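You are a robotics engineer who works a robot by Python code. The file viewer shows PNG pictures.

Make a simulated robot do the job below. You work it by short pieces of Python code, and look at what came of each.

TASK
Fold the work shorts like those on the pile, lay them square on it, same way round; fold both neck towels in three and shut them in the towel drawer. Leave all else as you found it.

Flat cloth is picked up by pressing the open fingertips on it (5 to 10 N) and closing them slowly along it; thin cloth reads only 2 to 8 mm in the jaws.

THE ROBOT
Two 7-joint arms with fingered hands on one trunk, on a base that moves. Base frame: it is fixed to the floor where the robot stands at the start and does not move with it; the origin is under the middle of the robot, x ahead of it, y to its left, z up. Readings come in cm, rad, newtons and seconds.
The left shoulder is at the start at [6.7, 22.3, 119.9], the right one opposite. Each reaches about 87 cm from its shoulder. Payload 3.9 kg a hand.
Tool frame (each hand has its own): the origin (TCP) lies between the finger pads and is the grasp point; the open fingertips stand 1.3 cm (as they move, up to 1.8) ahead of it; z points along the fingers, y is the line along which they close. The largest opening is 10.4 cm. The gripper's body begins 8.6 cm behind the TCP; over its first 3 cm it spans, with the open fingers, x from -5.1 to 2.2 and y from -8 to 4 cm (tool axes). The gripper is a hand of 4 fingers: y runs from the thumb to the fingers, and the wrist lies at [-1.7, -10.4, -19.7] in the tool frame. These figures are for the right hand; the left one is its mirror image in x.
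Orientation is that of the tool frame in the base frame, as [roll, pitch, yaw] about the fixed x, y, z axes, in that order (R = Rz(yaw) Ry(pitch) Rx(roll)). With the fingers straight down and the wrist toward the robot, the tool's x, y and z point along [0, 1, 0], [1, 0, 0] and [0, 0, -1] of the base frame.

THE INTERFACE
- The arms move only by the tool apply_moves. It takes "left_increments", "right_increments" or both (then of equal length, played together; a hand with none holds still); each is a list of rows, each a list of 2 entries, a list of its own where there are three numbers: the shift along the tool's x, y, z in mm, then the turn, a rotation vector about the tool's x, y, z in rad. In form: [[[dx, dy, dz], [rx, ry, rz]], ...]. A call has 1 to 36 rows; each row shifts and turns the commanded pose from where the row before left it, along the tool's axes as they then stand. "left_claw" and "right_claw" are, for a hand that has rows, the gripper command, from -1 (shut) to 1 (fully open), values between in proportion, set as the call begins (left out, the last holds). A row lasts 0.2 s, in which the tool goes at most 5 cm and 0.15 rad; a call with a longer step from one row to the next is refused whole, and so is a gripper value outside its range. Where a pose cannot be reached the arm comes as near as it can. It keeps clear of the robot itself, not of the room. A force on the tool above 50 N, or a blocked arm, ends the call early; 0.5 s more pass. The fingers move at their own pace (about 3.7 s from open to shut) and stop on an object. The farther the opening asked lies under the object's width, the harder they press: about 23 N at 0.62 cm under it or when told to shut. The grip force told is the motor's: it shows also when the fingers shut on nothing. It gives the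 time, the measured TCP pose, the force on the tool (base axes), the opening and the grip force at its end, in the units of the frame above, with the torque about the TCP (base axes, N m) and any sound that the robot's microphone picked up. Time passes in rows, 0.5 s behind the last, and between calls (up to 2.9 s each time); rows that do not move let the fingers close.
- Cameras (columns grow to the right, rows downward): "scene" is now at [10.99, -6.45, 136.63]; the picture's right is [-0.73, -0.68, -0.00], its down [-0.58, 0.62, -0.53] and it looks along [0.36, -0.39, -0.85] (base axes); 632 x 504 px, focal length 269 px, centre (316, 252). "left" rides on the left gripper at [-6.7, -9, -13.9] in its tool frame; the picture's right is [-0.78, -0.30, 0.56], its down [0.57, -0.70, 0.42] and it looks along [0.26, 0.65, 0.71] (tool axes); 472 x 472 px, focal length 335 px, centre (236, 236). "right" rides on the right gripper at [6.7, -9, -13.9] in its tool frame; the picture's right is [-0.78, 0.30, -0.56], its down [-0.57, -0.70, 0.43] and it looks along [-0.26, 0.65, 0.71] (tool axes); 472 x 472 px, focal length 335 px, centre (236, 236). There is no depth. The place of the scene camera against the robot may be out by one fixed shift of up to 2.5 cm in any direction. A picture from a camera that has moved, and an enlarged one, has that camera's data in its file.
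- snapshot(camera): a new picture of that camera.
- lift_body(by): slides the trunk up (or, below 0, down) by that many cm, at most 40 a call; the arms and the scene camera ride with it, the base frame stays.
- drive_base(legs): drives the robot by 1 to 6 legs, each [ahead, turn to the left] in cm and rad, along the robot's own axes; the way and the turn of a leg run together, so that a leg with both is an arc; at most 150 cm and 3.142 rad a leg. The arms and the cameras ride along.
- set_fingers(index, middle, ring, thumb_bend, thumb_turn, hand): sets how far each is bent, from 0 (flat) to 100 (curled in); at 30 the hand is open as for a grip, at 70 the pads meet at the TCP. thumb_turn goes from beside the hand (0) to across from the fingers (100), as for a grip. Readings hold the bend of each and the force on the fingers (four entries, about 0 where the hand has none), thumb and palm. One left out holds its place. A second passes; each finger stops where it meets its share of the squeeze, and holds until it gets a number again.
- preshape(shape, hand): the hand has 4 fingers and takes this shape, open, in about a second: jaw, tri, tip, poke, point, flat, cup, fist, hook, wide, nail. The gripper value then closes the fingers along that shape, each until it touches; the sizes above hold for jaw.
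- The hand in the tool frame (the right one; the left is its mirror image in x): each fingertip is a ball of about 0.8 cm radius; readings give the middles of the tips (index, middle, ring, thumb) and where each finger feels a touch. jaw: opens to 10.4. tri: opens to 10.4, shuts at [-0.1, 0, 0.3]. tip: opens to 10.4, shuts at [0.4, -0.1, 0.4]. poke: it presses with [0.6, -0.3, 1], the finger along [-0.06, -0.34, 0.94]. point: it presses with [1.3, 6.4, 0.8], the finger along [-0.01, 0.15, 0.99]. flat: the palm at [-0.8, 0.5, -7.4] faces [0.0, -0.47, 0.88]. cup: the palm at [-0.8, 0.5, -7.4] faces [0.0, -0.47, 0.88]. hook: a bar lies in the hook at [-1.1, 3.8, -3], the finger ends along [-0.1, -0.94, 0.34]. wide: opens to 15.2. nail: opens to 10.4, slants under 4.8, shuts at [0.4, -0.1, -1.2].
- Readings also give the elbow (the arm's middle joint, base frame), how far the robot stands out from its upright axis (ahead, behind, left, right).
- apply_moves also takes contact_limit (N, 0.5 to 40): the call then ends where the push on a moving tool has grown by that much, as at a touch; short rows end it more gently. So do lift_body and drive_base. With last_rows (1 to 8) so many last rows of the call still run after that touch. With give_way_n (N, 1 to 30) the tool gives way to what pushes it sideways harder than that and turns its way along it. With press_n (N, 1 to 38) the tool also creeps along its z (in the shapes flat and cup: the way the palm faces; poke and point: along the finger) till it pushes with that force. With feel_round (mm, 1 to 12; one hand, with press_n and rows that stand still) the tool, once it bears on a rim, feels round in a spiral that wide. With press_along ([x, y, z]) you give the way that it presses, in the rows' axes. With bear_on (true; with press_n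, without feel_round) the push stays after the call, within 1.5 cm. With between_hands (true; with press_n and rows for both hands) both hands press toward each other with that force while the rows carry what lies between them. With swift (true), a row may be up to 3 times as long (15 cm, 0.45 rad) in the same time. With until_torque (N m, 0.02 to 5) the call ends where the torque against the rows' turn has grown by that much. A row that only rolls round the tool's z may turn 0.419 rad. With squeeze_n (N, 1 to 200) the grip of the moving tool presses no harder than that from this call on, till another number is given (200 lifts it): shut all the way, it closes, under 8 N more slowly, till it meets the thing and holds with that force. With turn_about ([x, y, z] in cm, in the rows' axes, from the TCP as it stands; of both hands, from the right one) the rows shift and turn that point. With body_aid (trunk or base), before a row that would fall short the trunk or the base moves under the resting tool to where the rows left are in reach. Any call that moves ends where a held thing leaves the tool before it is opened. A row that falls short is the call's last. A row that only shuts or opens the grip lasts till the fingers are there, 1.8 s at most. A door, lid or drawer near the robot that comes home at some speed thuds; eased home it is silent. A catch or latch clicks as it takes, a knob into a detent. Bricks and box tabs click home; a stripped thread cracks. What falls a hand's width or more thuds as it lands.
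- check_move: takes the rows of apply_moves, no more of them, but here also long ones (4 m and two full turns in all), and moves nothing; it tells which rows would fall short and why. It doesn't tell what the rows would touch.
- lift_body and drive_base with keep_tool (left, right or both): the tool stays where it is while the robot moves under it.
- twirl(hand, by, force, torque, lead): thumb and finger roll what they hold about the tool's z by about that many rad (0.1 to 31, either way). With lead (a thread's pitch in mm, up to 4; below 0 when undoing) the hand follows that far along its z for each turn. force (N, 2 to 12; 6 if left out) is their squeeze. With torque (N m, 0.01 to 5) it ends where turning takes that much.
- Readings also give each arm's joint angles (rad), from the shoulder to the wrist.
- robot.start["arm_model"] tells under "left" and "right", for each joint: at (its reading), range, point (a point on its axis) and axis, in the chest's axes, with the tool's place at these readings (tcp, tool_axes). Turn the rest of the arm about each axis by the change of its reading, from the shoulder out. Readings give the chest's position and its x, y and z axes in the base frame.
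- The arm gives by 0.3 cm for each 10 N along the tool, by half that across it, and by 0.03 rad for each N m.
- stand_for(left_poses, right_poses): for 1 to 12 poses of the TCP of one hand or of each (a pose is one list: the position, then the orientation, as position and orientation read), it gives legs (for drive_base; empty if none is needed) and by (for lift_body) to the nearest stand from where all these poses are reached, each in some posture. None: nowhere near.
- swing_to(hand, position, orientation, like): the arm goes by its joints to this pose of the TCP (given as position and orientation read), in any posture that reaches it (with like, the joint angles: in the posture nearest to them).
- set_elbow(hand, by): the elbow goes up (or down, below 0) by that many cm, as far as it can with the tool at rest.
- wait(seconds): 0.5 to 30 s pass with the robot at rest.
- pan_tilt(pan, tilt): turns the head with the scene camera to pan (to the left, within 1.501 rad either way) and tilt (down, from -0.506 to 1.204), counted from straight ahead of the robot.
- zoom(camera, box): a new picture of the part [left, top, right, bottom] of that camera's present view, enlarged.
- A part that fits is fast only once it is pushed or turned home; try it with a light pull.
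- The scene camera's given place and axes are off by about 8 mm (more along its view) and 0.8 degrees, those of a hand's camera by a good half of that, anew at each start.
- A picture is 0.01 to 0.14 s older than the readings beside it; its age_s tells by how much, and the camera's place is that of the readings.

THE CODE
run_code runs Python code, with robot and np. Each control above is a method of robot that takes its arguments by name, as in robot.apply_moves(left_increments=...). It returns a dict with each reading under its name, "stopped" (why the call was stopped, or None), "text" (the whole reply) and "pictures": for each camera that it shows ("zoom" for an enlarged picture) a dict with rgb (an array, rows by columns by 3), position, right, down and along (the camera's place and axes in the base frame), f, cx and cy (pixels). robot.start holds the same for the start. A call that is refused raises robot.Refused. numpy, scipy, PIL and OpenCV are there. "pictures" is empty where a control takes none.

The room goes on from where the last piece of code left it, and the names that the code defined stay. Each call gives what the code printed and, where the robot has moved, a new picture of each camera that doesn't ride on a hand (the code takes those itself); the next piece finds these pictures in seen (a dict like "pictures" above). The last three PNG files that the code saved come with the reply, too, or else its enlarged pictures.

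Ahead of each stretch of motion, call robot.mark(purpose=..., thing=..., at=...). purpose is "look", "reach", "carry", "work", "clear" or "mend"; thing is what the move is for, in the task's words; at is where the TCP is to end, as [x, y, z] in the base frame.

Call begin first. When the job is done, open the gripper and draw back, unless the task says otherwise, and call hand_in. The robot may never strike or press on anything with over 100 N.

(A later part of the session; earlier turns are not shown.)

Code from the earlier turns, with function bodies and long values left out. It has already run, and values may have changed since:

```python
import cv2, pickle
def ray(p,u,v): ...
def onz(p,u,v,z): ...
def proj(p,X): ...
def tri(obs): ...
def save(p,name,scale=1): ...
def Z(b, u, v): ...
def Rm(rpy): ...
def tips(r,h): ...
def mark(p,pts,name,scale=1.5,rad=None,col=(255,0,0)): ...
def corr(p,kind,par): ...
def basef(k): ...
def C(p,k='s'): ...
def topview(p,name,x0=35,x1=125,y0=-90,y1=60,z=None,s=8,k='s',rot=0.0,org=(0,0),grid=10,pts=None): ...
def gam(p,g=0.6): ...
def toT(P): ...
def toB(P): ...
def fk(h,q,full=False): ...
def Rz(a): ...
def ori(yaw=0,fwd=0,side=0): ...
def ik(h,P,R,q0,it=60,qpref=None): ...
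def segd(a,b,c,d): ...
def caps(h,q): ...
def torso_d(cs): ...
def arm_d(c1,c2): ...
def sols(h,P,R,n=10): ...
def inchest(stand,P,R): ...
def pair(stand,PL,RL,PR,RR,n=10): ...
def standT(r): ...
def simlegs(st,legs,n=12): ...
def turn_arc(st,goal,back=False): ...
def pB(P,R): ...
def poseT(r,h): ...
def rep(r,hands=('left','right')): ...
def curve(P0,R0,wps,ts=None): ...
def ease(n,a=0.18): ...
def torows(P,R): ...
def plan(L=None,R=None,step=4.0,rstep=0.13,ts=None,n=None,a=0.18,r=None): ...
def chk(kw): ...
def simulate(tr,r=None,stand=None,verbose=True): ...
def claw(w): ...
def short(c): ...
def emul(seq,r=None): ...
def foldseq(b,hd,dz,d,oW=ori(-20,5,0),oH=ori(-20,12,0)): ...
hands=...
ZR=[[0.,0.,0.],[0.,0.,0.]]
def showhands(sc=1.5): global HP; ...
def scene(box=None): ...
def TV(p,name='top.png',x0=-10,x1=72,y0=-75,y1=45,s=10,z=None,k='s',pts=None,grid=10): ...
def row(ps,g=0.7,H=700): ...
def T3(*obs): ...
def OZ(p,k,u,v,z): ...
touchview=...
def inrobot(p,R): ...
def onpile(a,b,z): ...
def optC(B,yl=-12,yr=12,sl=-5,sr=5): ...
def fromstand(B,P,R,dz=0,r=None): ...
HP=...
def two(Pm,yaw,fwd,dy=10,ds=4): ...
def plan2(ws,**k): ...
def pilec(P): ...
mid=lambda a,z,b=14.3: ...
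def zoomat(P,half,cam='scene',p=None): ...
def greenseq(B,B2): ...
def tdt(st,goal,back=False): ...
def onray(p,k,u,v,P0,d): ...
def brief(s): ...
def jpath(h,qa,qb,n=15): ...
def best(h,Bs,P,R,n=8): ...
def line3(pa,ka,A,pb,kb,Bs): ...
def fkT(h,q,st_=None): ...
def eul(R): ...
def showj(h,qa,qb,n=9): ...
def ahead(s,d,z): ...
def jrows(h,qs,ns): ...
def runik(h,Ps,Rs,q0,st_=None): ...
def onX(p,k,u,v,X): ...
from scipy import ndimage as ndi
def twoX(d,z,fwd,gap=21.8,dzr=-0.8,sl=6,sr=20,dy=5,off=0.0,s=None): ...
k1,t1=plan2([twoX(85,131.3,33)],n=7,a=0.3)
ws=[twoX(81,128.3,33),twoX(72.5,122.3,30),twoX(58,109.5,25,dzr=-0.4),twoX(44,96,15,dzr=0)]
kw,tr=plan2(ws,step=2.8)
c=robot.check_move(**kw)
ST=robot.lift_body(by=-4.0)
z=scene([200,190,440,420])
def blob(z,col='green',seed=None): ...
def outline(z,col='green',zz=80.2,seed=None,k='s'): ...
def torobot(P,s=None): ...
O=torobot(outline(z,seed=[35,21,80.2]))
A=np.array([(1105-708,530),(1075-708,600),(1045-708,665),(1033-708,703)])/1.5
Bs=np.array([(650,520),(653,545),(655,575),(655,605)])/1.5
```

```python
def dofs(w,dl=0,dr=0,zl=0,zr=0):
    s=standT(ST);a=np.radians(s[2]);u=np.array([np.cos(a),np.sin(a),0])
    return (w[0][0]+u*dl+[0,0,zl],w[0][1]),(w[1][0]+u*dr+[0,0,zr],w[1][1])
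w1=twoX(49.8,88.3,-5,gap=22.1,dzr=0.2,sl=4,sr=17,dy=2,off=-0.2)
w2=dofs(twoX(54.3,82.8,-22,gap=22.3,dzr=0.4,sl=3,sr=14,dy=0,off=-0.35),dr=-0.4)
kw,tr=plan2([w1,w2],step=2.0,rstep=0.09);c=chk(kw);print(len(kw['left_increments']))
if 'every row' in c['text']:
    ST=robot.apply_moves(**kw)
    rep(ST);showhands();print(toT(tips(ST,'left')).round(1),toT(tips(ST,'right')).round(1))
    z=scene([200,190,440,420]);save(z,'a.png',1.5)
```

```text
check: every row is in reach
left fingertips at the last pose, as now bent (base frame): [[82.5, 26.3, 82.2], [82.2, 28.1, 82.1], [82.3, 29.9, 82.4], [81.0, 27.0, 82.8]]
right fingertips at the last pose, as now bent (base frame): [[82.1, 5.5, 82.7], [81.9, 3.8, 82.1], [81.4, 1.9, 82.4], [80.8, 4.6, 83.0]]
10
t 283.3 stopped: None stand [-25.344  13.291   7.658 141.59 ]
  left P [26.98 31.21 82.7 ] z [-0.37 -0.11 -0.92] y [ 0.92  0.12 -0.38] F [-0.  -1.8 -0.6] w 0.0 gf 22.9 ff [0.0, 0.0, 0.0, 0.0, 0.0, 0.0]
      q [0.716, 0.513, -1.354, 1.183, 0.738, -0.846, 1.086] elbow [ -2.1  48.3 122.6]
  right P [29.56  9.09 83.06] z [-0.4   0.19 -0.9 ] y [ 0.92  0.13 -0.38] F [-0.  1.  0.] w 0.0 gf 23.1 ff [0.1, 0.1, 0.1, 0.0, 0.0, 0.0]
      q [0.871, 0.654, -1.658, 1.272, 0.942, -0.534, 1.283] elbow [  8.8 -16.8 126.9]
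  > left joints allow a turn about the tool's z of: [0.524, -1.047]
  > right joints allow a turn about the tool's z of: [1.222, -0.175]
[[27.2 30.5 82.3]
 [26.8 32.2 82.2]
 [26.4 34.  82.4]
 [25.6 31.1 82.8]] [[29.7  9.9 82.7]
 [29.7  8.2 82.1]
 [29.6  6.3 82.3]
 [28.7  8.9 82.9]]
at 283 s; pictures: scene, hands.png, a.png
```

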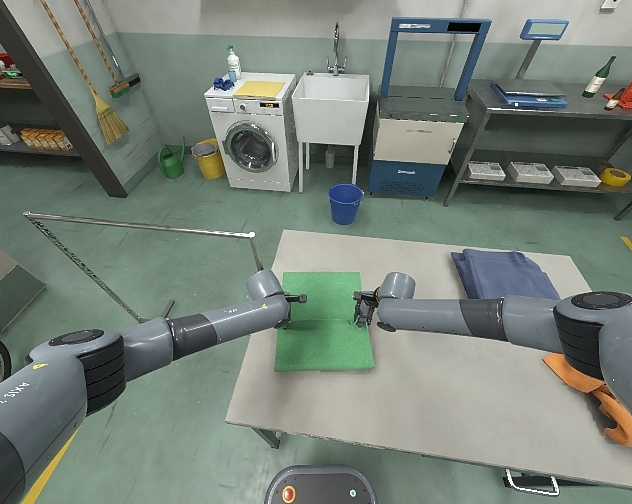

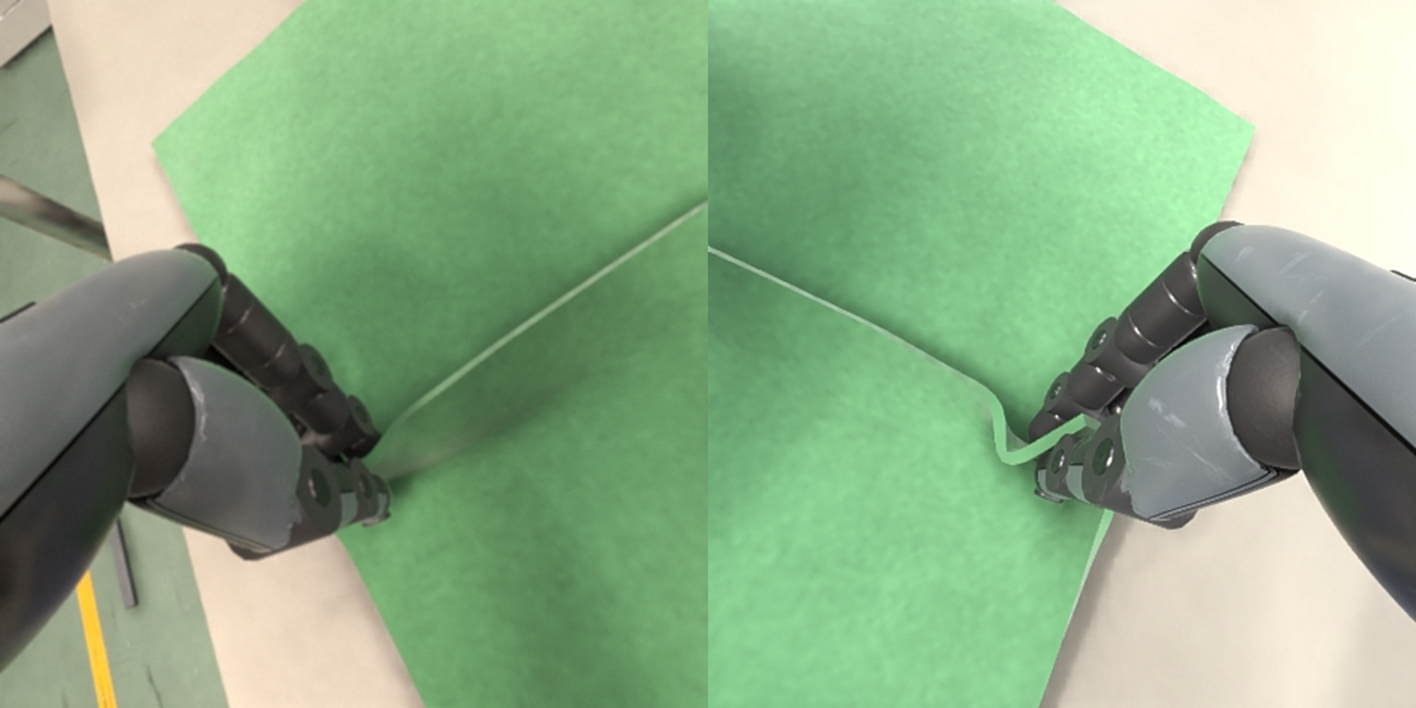

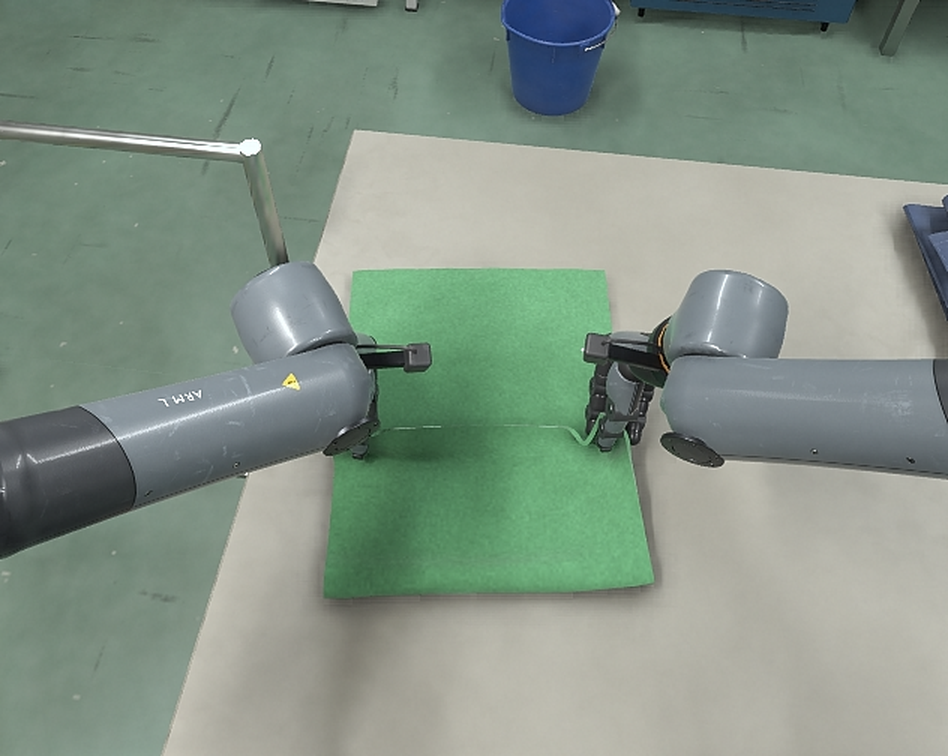

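```python
wa=dofs(twoX(54.9,83.3,-20,gap=22.5,dzr=0.3,sl=3,sr=12,dy=0,off=-0.35),dr=-0.4)
wb=twoX(59.5,83.6,-12,gap=23.5,dzr=0.1,sl=2,sr=7,dy=0,off=-0.6)
wc=twoX(66,88,-2,gap=23.3,dzr=0,sl=2,sr=3,dy=0,off=-0.8)
wd=dofs(twoX(74.7,94.5,5,gap=22.6,dzr=0,sl=1,sr=1,dy=0,off=-0.85),dl=0.2,dr=-0.2)
kw,tr=plan2([wa,wb,wc,wd],ts=[0,0.25,0.5,0.72,1],n=18,a=0.12)
for h in ('left','right'): kw[h+'_increments']=[ZR]*2+kw[h+'_increments']
c=chk(kw);print(torobot(tr['left'][0])[:,0].round(1),tr['left'][0][:,2].round(1))
```

```text
check: every row is in reach
left fingertips at the last pose, as now bent (base frame): [[103.2, 25.7, 94.2], [103.1, 27.5, 94.2], [103.0, 29.3, 94.4], [101.7, 26.6, 94.1]]
right fingertips at the last pose, as now bent (base frame): [[102.9, 4.5, 94.2], [102.9, 2.7, 94.0], [102.3, 0.9, 94.4], [101.6, 3.6, 94.1]]
[54.2 54.3 54.3 54.5 54.7 55.  55.7 56.8 58.1 59.5 61.  62.8 64.7 66.5 68.4 70.2 72.1 74.  74.9] [82.7 82.8 82.9 83.1 83.2 83.3 83.4 83.4 83.5 83.6 84.2 85.5 87.  88.4 89.7 91.  92.4 93.8 94.5]
at 283 s; pictures: scene
```

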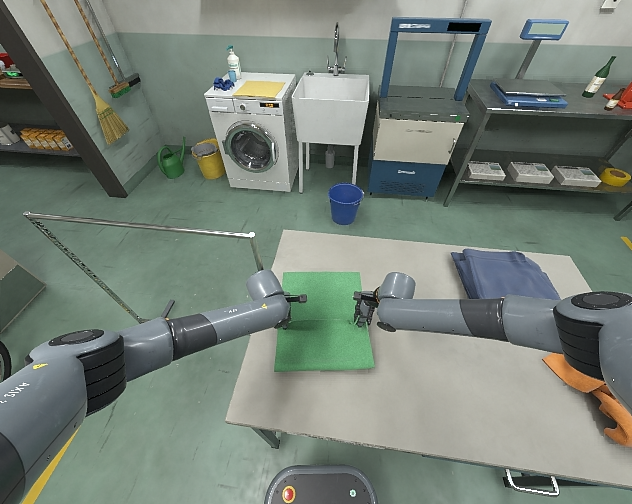

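```python
robot.mark(purpose='reach',thing='green neck towel, far corners',at=[float(x) for x in toB([47.5,33.5,81.4])])
ST=robot.apply_moves(**kw,left_claw=claw(4.2),right_claw=claw(4.2))
rep(ST);HP=hands();touchview(80.5)
z=scene([200,190,440,420]);save(z,'a.png',1.5)
```

```text
t 288.7 stopped: None stand [-25.351  13.269   7.658 141.55 ]
  left P [47.49 33.66 94.61] z [ 0.09 -0.   -1.  ] y [0.99 0.13 0.09] F [-0.2 -0.6 -0.2] w 4.04 gf 0.1 ff [0.0, 0.0, 0.0, 0.0, 0.1, 0.0]
      q [0.951, 0.326, -1.299, 0.735, 0.468, -0.581, 1.157] elbow [  3.8  42.2 126.3]
  right P [50.15 11.14 94.61] z [ 0.09  0.03 -1.  ] y [0.99 0.13 0.09] F [-0.3  0.1 -0.3] w 4.2 gf 0.0 ff [0.1, 0.0, 0.1, 0.0, 0.0, 0.0]
      q [1.054, 0.442, -1.613, 0.838, 0.572, -0.51, 1.386] elbow [ 12.   -9.3 129.1]
  > left joints allow a turn about the tool's z of: [0.349, -0.524]
  > right joints allow a turn about the tool's z of: [0.698, -0.349]
at 289 s; pictures: scene, hands.png, a.png
```

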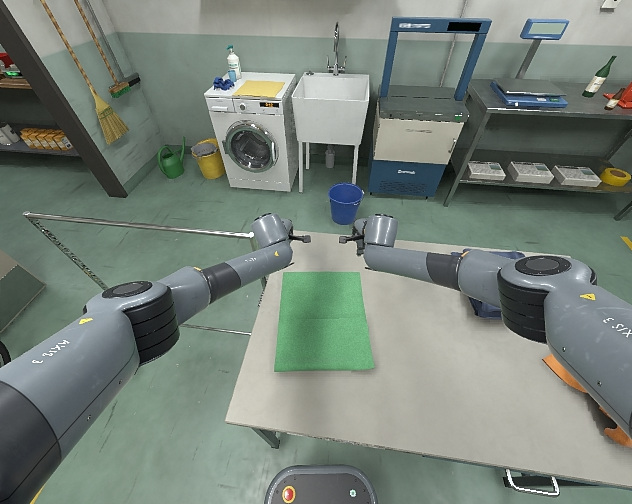

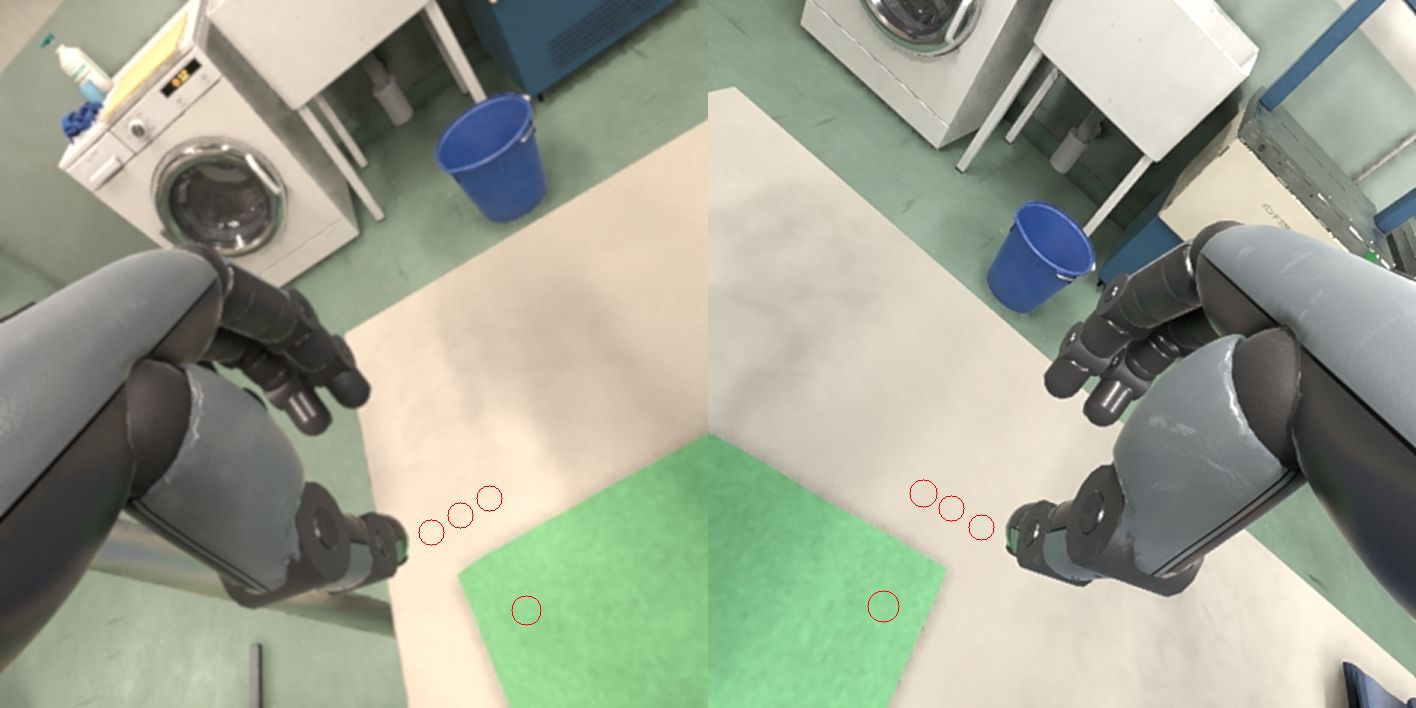

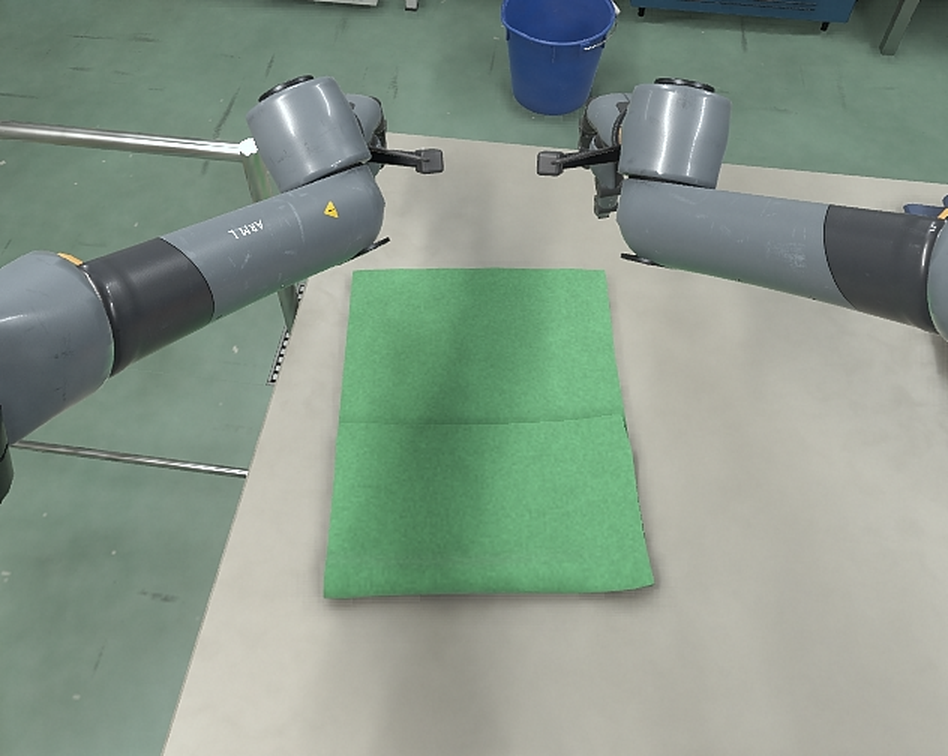

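```python
import linecache
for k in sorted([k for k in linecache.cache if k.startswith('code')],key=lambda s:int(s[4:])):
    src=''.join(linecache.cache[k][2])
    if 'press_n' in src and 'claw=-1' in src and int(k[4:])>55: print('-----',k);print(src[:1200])
cL=OZ(HP['l'],'l',459/1.5,576/1.5,80.2);cR=OZ(HP['r'],'r',238/1.5,569/1.5,80.2)
print(torobot(cL).round(1),torobot(cR).round(1))
for u,v,zz in [(352,270,80.2),(604,270,80.2),(340,422,80.7),(480,424,80.7),(622,415,80.7),(324,597,80.5),(485,594,80.5),(653,586,80.5)]:
    print(torobot(OZ(z,'s',u/1.5,v/1.5,zz)).round(1))
print(torobot(toT(tips(ST,'left'))).round(1),torobot(toT(tips(ST,'right'))).round(1),toT(tips(ST,'left'))[:,2].round(2),toT(tips(ST,'right'))[:,2].round(2))
```

```text
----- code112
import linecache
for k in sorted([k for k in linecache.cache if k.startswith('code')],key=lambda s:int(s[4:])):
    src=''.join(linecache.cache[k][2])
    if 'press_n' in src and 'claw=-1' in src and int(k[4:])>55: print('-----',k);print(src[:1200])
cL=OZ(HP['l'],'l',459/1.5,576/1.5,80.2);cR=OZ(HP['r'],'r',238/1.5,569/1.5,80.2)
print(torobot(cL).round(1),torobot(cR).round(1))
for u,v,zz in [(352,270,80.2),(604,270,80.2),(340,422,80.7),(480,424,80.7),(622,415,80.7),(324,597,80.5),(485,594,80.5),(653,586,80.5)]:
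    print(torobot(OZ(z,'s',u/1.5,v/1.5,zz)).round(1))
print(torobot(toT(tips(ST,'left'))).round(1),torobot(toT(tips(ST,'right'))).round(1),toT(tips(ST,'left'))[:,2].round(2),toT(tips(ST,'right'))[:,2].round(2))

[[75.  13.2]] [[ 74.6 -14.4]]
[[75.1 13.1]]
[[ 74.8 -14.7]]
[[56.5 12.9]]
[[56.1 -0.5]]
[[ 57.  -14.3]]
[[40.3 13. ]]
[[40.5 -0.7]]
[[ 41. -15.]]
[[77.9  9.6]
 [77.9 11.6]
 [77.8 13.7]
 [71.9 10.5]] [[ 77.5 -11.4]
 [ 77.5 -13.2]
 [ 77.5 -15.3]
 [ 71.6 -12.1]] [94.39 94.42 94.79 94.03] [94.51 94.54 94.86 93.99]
at 289 s; pictures: none, as the robot has not moved
```

```python
ST=robot.lift_body(by=-11.0)
w=dofs(twoX(74.7,82.2,0,gap=22.6,dzr=0,sl=1,sr=1,dy=0,off=-0.65),dl=0.2,dr=-0.15)
kw,tr=plan2([w],n=3);c=robot.check_move(**kw);print(short(c))
if 'every row' in c['text']:
    ST=robot.apply_moves(**kw)
    ST=robot.apply_moves(left_increments=[ZR]*5,right_increments=[ZR]*5,press_n=6);rep(ST)
    n=8;rw=[[[0.,-19/n,0.],[0.,0.,0.]]]*n+[ZR]*4
    ST=robot.apply_moves(left_increments=rw,right_increments=rw,press_n=6,left_claw=-1,right_claw=-1)
rep(ST);showhands()
z=scene([200,190,440,420]);save(z,'a.png',1.5)
```

```text
every row is in reach
t 292.9 stopped: None stand [-25.572  13.257   7.658 130.54 ]
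  left P [47.38 33.87 81.52] z [ 0.01 -0.02 -1.  ] y [0.99 0.13 0.01] F [-0.1 -0.3  4.4] w 4.16 gf 0.0 ff [0.0, 0.0, 0.0, 0.0, 0.0, 0.1]
      q [1.052, 0.103, -1.422, 0.319, 0.915, -0.476, 0.848] elbow [  5.   35.3 116.2]
  right P [50.01 11.44 81.36] z [-0.01  0.01 -1.  ] y [ 0.99  0.13 -0.01] F [0.3 0.  6.5] w 4.22 gf 0.0 ff [0.1, 0.1, 0.0, 0.1, 0.0, 0.0]
      q [1.08, 0.251, -1.648, 0.538, 0.972, -0.473, 1.037] elbow [ 11.3  -3.8 117.2]
  > left joints allow a turn about the tool's z of: [0.175, 0.0]
  > right joints allow a turn about the tool's z of: [0.175, -0.175]
t 295.6 stopped: None stand [-25.576  13.216   7.653 130.53 ]
  left P [45.6  33.4  81.46] z [ 0.01 -0.02 -1.  ] y [0.99 0.13 0.01] F [ 0.1 -1.8  5.2] w 0.0 gf 22.6 ff [0.1, 0.1, 0.1, 0.0, 0.0, 0.0]
      q [0.949, 0.3, -1.316, 0.702, 0.595, -0.599, 1.066] elbow [  3.8  41.5 115. ]
  right P [48.14 11.22 81.28] z [-0.    0.01 -1.  ] y [ 0.99  0.13 -0.  ] F [-0.7 -0.5  6.8] w 0.0 gf 23.3 ff [0.0, 0.0, 0.1, 0.1, 0.1, 0.1]
      q [1.051, 0.394, -1.625, 0.791, 0.745, -0.531, 1.244] elbow [ 11.7  -8.1 117.5]
  > left joints allow a turn about the tool's z of: [0.349, -0.524]
  > right joints allow a turn about the tool's z of: [0.524, -0.349]
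at 296 s; pictures: scene, hands.png, a.png
```

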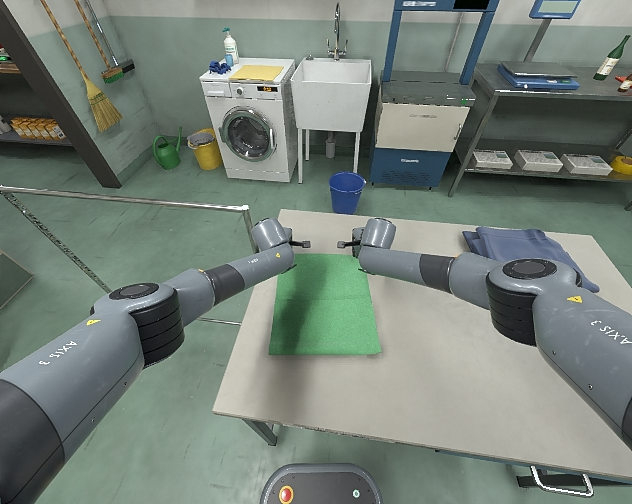

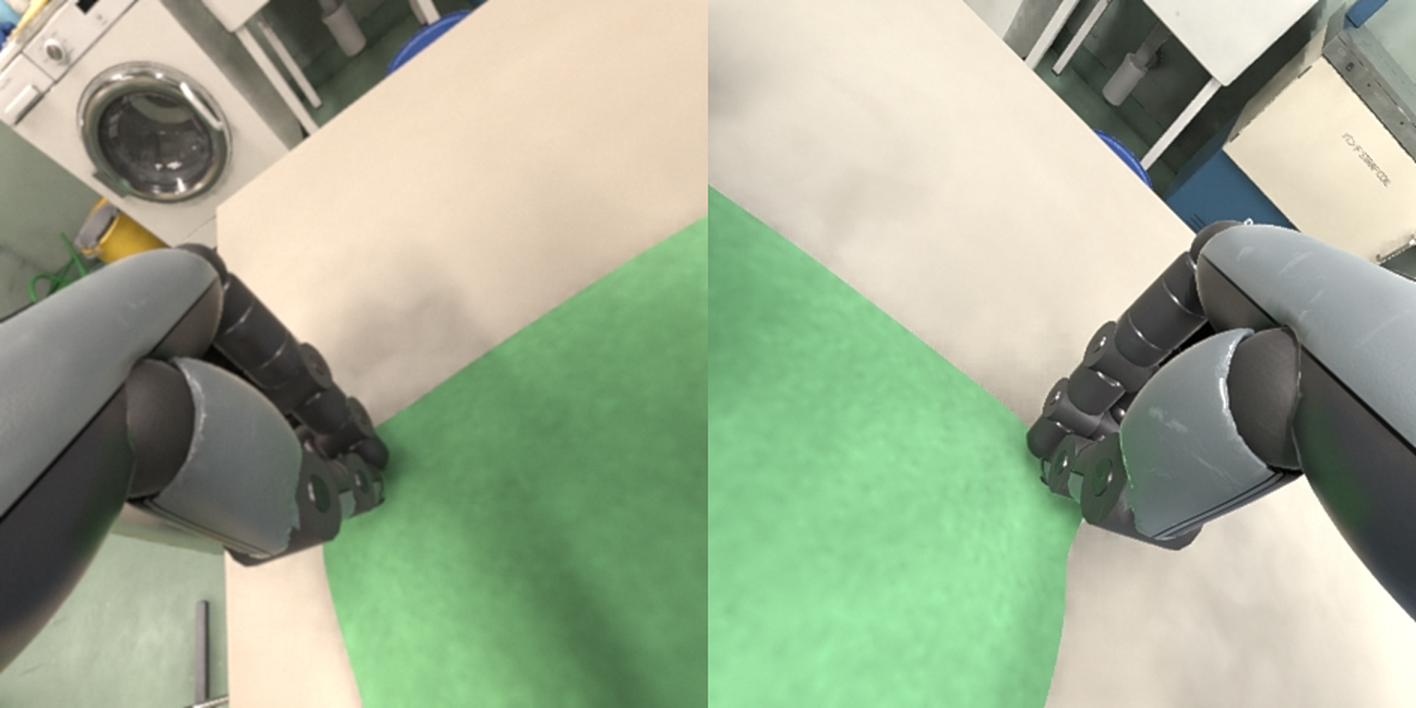

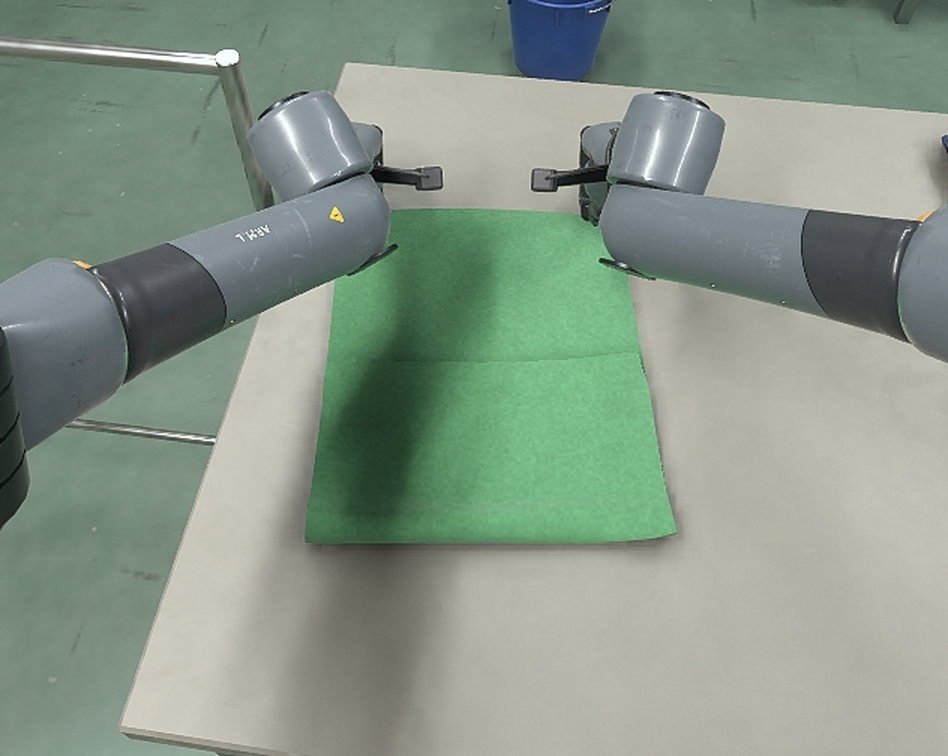

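```python
def tipzoom(name='tips.png'):
    a=robot.zoom(camera='left',box=[190,250,310,370])['pictures']['zoom'];b=robot.zoom(camera='right',box=[162,250,282,370])['pictures']['zoom']
    save(np.hstack([a['rgb'],b['rgb']]),name,1.5);return a,b
_=tipzoom()
```

```text
at 296 s; pictures: tips.png
```

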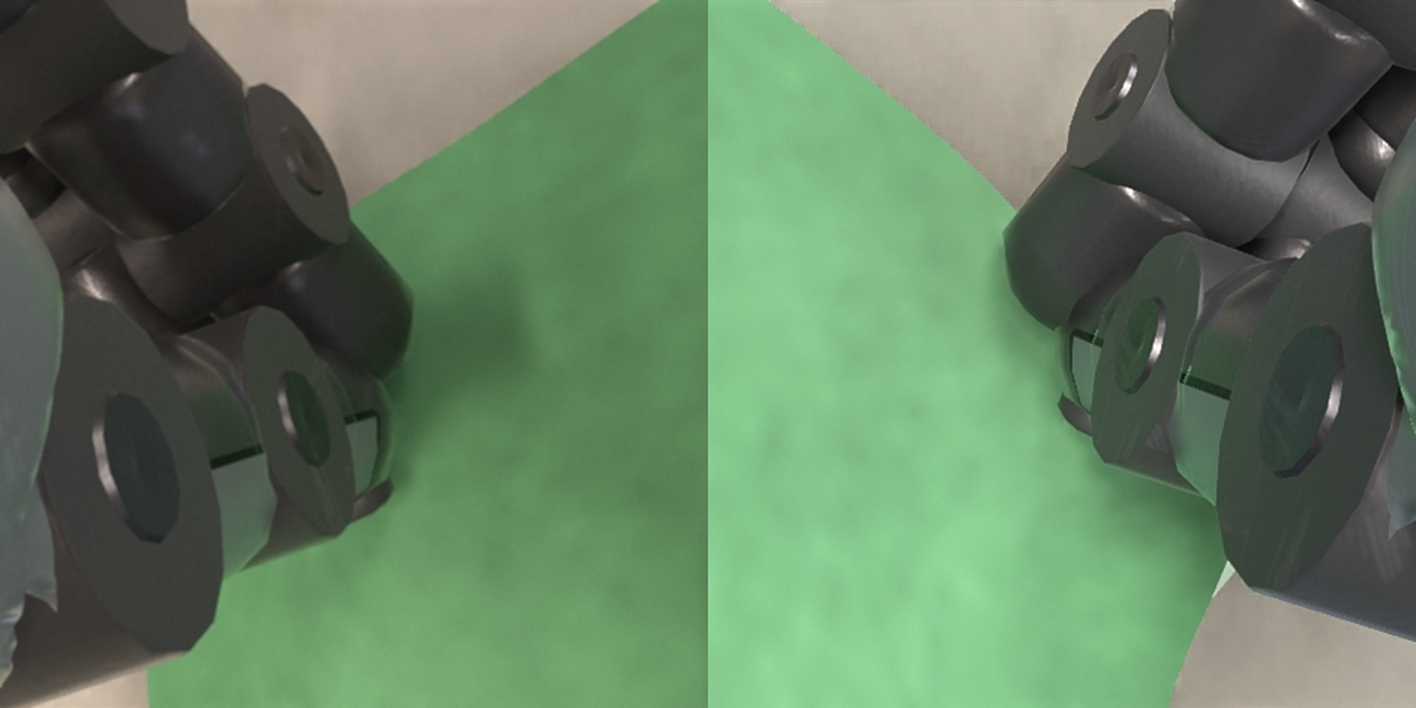

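```python
robot.mark(purpose='work',thing='green neck towel: fold the far third over',at=[float(x) for x in toB([15.5,29.5,83.5])])
w=twoX(71.0,85.5,3,gap=22.2,dzr=0,sl=1,sr=1,dy=0,off=-0.7)
kw,tr=plan2([w],n=5)
ST=robot.apply_moves(**kw)
rep(ST);showhands()
z=scene([200,190,440,420]);save(z,'a.png',1.5)
```

```text
t 297.0 stopped: stopped in row 5 (right hand): the held thing left the tool; the commanded pose is now the measured one stand [-25.403  13.282   7.658 130.51 ]
  left P [43.4  33.11 84.95] z [ 0.05 -0.01 -1.  ] y [0.99 0.14 0.05] F [ 0.1 -0.6 -0.5] w 0.0 gf 23.0 ff [0.0, 0.0, 0.0, 0.0, 0.0, 0.0]
      q [0.876, 0.497, -1.257, 1.093, 0.408, -0.763, 1.218] elbow [  1.7  47.2 115.1]
  right P [46.4  10.91 85.03] z [ 0.04  0.02 -1.  ] y [0.99 0.12 0.05] F [ 0.3  0.3 -0.5] w 0.0 gf 20.6 ff [0.1, 0.1, 0.0, 0.0, 0.0, 0.1]
      q [1.035, 0.592, -1.562, 1.134, 0.525, -0.665, 1.422] elbow [ 11.9 -13.5 119.2]
  > left joints allow a turn about the tool's z of: [0.524, -1.047]
  > right joints allow a turn about the tool's z of: [1.047, -0.524]
  > stopped in row 5 (right hand): the held thing left the tool; the commanded pose is now the measured one
at 297 s; pictures: scene, hands.png, a.png
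```

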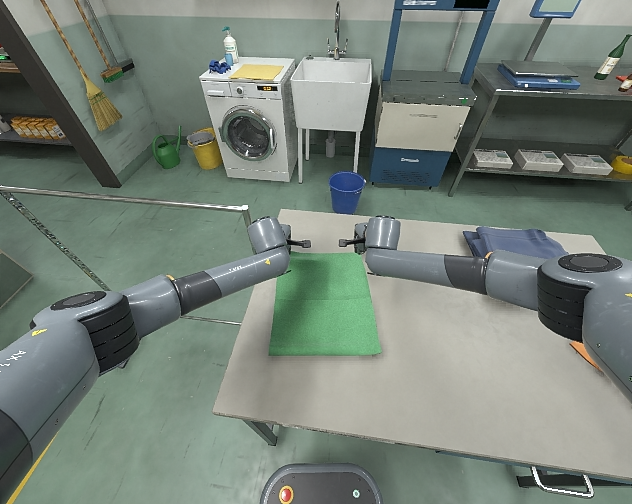

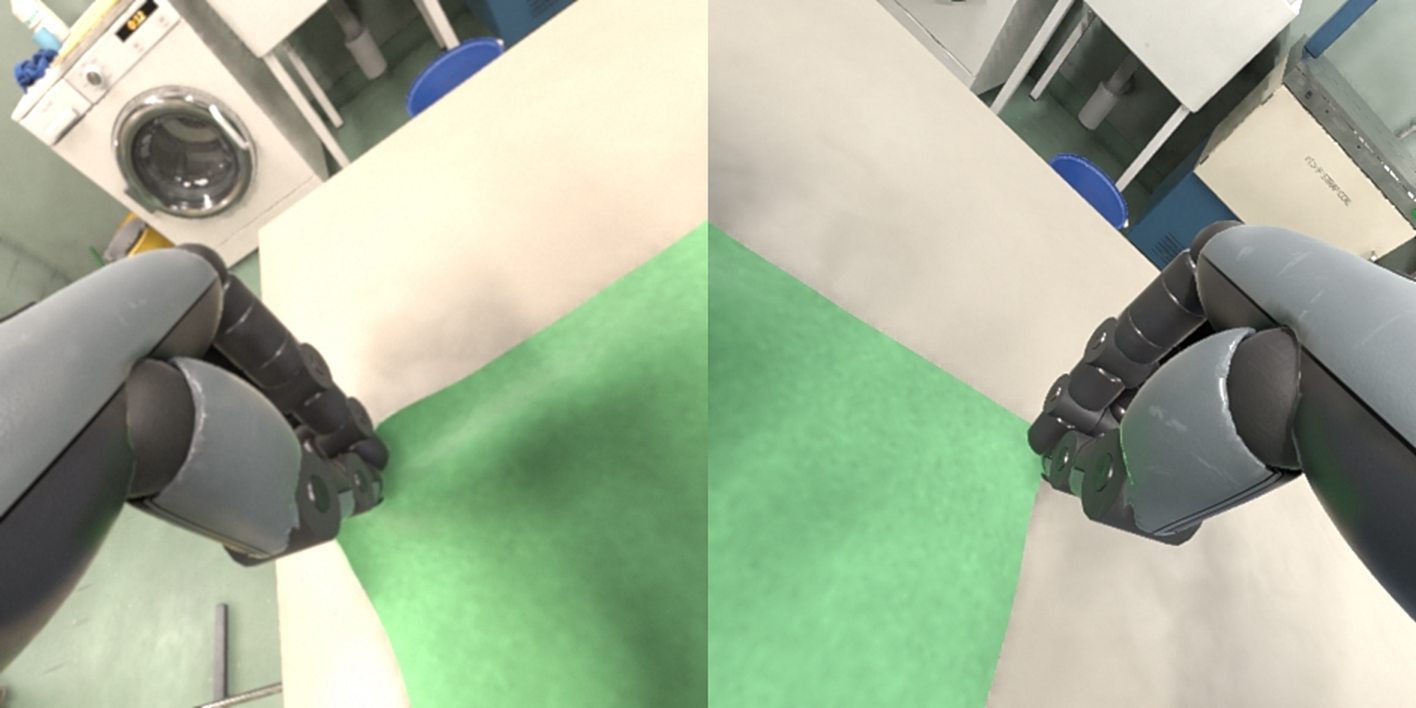

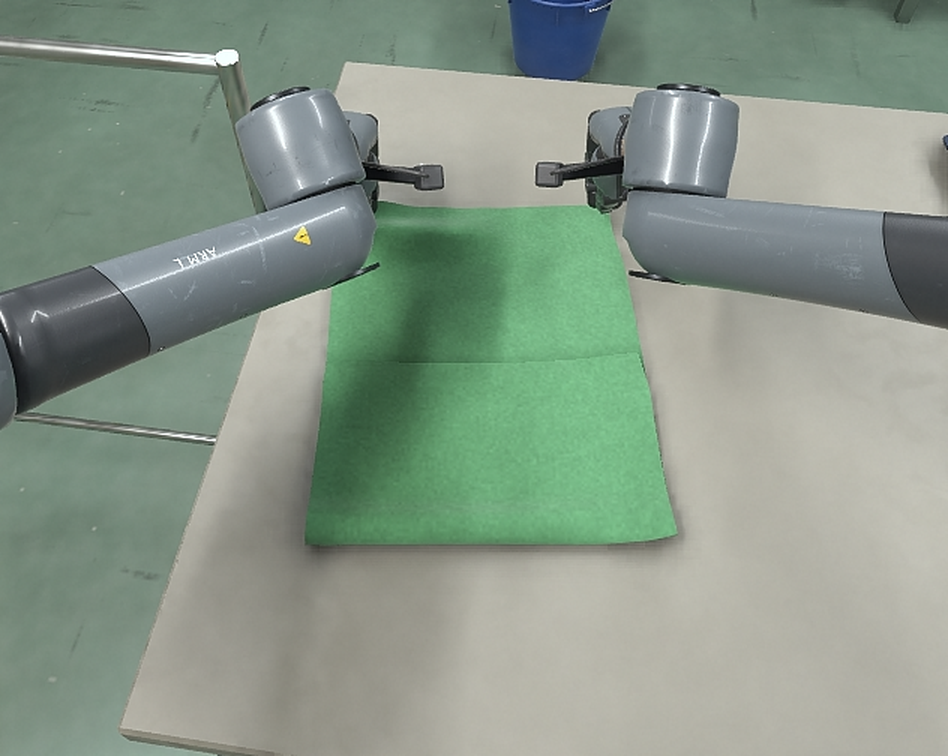

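```python
a,b=tipzoom()
z2=robot.zoom(camera='scene',box=[335,232,395,280])['pictures']['zoom'];save(z2,'a.png',1.5)
print(ST['left_fingertips'],ST['right_fingertips'])
print(ST['text'])
```

```text
[[-0.72, -0.05, 0.33], [1.1, 0.68, 0.52], [2.95, 0.14, -0.06], [0.01, -0.8, 0.21]] [[0.67, 0.19, 0.26], [-1.11, 0.09, 0.28], [-3.01, 0.32, -0.02], [-0.09, -0.43, -0.02]]
clock: 297.0
left_position: [98.83, 26.5, 84.95]
left_orientation: [3.094, 0.014, 1.565]
left_wrist_force: [0.0, -0.6, -0.5]
left_moment: [0.08, -0.04, 0.05]
left_grip_width: 0.0
left_grip_force: 23.0
left_shape: jaw
left_bend: [71.0, 70.0, 72.0, 68.0, 100.0]
left_finger forces: [0.0, 0.0, 0.0, 0.0, 0.0, 0.0]
left_fingertips: [[-0.72, -0.05, 0.33], [1.1, 0.68, 0.52], [2.95, 0.14, -0.06], [0.01, -0.8, 0.21]]
left_joint angles: [0.876, 0.497, -1.257, 1.093, 0.408, -0.763, 1.218]
left_elbow: [59.6, 46.49, 115.11]
right_position: [98.59, 4.1, 85.03]
right_orientation: [3.096, -0.015, 1.552]
right_wrist_force: [0.3, 0.3, -0.5]
right_moment: [-0.05, 0.0, -0.01]
right_grip_width: 0.0
right_grip_force: 20.6
right_shape: jaw
right_bend: [71.0, 72.0, 71.0, 70.0, 100.0]
right_finger forces: [0.1, 0.1, 0.0, 0.0, 0.0, 0.1]
right_fingertips: [[0.67, 0.19, 0.26], [-1.11, 0.09, 0.28], [-3.01, 0.32, -0.02], [-0.09, -0.43, -0.02]]
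right_joint angles: [1.035, 0.592, -1.562, 1.134, 0.525, -0.665, 1.422]
right_elbow: [60.91, -15.1, 119.22]
left joints allow a turn about the tool's z of: [0.524, -1.047]
right joints allow a turn about the tool's z of: [1.047, -0.524]
trunk travel left (down, up): [-75.8, 18.2]
robot x, y, heading: [27.67, 17.03, -0.008]
stands out: [75.0, 24.0, 37.0, 39.0]
chest position: [27.88, 16.81, 130.51]
chest axes: [[0.9999, -0.0112, 0.0002], [0.0112, 0.9999, 0.0001], [-0.0002, -0.0001, 1.0]]
head pan, tilt: [0.0, 0.848]
stopped in row 5 (right hand): the held thing left the tool; the commanded pose is now the measured one
at 297 s; pictures: tips.png, a.png
```

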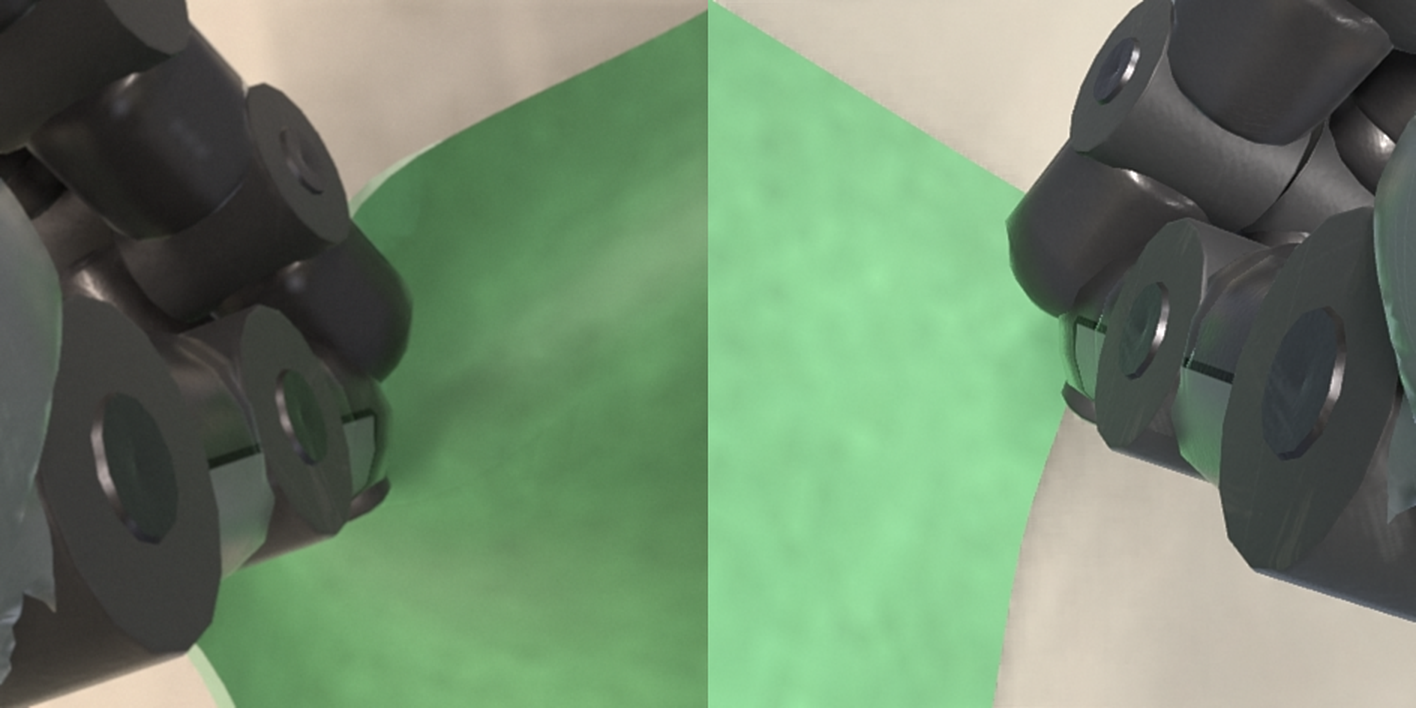

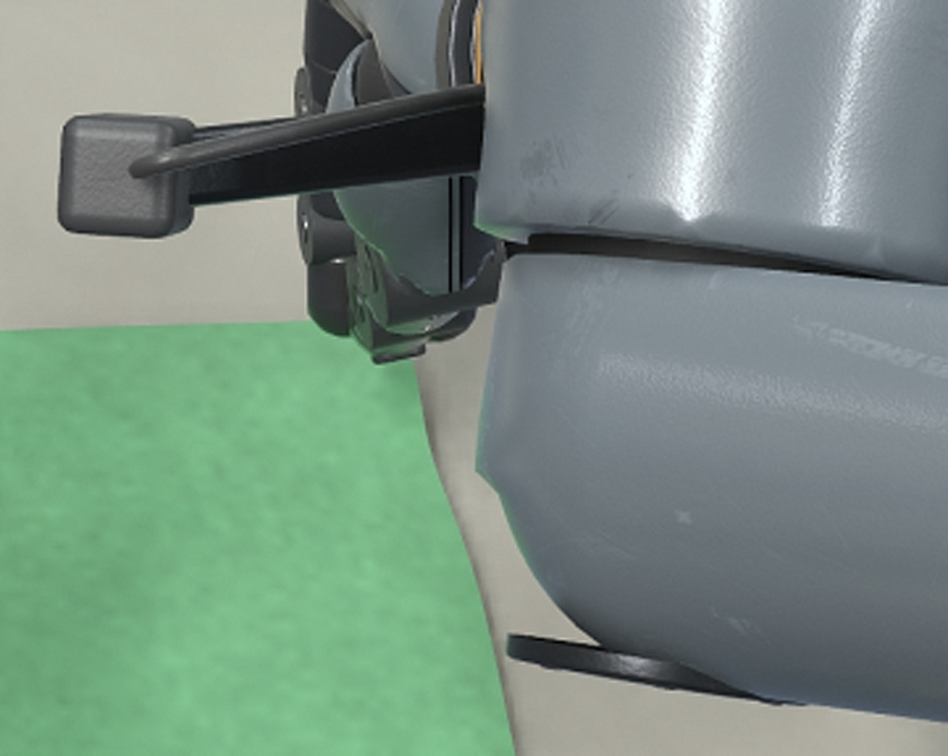

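```python
far=[OZ(HP['r'],'r',(u-708)/1.5,v/1.5,80.2) for u,v in [(708,222),(850,312),(950,374),(1028,423)]]
side=[OZ(HP['r'],'r',(u-708)/1.5,v/1.5,80.2) for u,v in [(1041,480),(1030,510),(1015,590),(990,700)]]
print(torobot(np.array(far)).round(1),torobot(np.array(side)).round(1))
print([torobot(OZ(z2,'s',u/1.5,v/1.5,80.2)).round(1) for u,v in [(0,330),(305,322),(415,365),(430,450),(475,570),(515,750)]])
print(torobot(poseT(ST,'left')[0]),torobot(poseT(ST,'right')[0]))
```

```text
[[ 74.1   2.8]
 [ 74.3  -3.1]
 [ 74.4  -7.8]
 [ 74.5 -12. ]] [[ 72.3 -13.5]
 [ 70.8 -13.5]
 [ 67.8 -13.9]
 [ 64.3 -14.4]]
[array([[74.6, -5.2]]), array([[ 74.7, -11.6]]), array([[ 73.5, -13.8]]), array([[ 71.2, -13.8]]), array([[ 68.1, -14.3]]), array([[ 63.6, -14.5]])]
[[70.837 10.484]] [[ 70.848 -11.917]]
at 297 s; pictures: none, as the robot has not moved
```

```python
def RP(d,lat,z,s=None):
    s=standT(ST) if s is None else s
    a=np.radians(s[2]);return np.array([s[0]+d*np.cos(a)-lat*np.sin(a),s[1]+d*np.sin(a)+lat*np.cos(a),z])
hd=standT(ST)[2]
robot.mark(purpose='mend',thing='green neck towel, far right corner',at=[float(x) for x in toB(RP(71.0,-11.0,81.4))])
kw,tr=plan(R=[(RP(71.1,-10.9,82.3),ori(hd,0,0))],n=8)
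ST=robot.apply_moves(**kw,right_claw=claw(4.1))
ST=robot.apply_moves(right_increments=[ZR]*5,press_n=8);rep(ST,('right',))
HP=hands();save(HP['r'],'b.png',1.5)
print(torobot(toT(tips(ST,'right'))).round(1),toT(tips(ST,'right'))[:,2].round(2))
```

```text
t 300.6 stopped: None stand [-25.494  13.279   7.653 130.51 ]
  right P [46.6  12.02 81.44] z [ 0.  0. -1.] y [0.99 0.13 0.  ] F [ 0.1 -0.4  7.6] w 4.02 gf 0.0 ff [0.0, 0.0, 0.0, 0.0, 0.0, 0.0]
      q [1.025, 0.438, -1.587, 0.908, 0.625, -0.604, 1.321] elbow [ 11.5  -9.5 117.3]
  > right joints allow a turn about the tool's z of: [0.698, -0.349]
[[ 74.   -9.9]
 [ 74.1 -11.9]
 [ 74.  -14.1]
 [ 68.4 -10.8]] [81.   81.02 81.45 81.18]
at 301 s; pictures: scene, b.png
```

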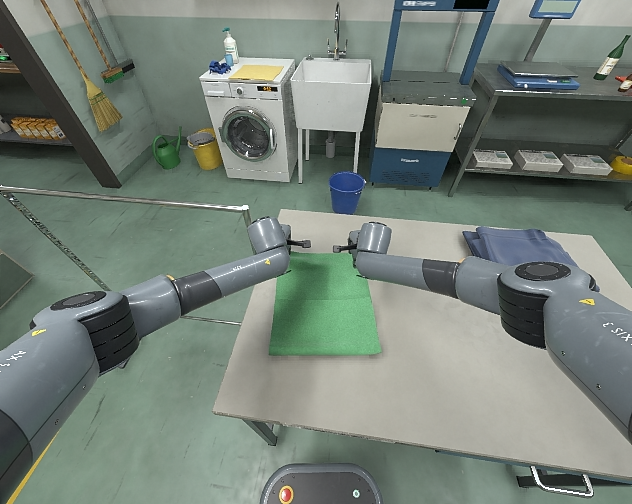

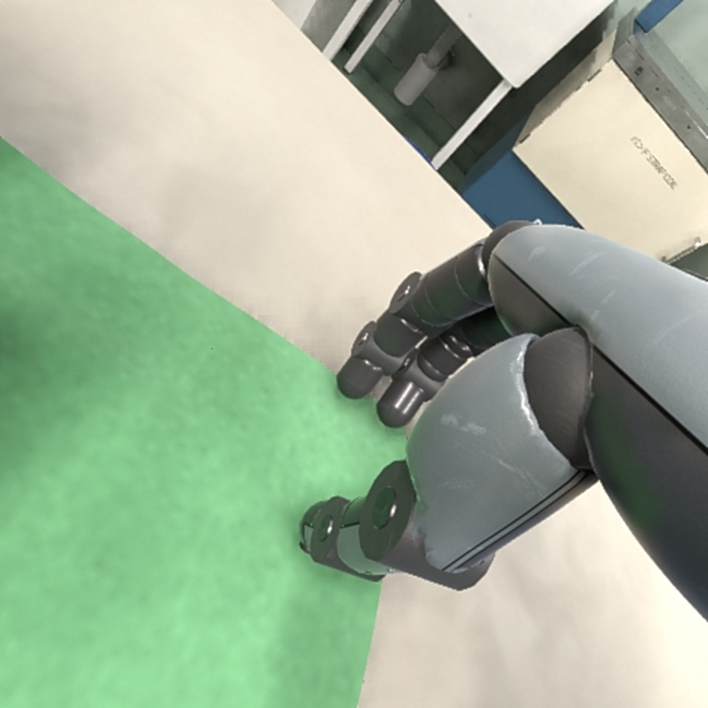

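```python
n=8;rw=[[[0.,-10/n,0.],[0.,0.,0.]]]*n+[ZR]*3
ST=robot.apply_moves(right_increments=rw,press_n=8,right_claw=-1)
rep(ST,('right',));print(ST['right_fingertips']);showhands();_=tipzoom()
```

```text
t 303.4 stopped: None stand [-25.517  13.296   7.653 130.51 ]
  right P [45.65 11.96 81.51] z [ 0.  0. -1.] y [0.99 0.13 0.  ] F [-1.4  0.1  7.8] w 0.0 gf 23.0 ff [0.1, 0.0, 0.0, 0.1, 0.0, 0.0]
      q [1.011, 0.475, -1.576, 0.979, 0.579, -0.63, 1.358] elbow [ 11.5 -10.6 117.3]
  > right joints allow a turn about the tool's z of: [0.698, -0.349]
[[0.71, 0.49, 0.39], [-1.08, 0.55, 0.53], [-2.86, -0.02, 0.15], [-0.09, -1.12, 0.31]]
at 303 s; pictures: scene, hands.png, tips.png
```

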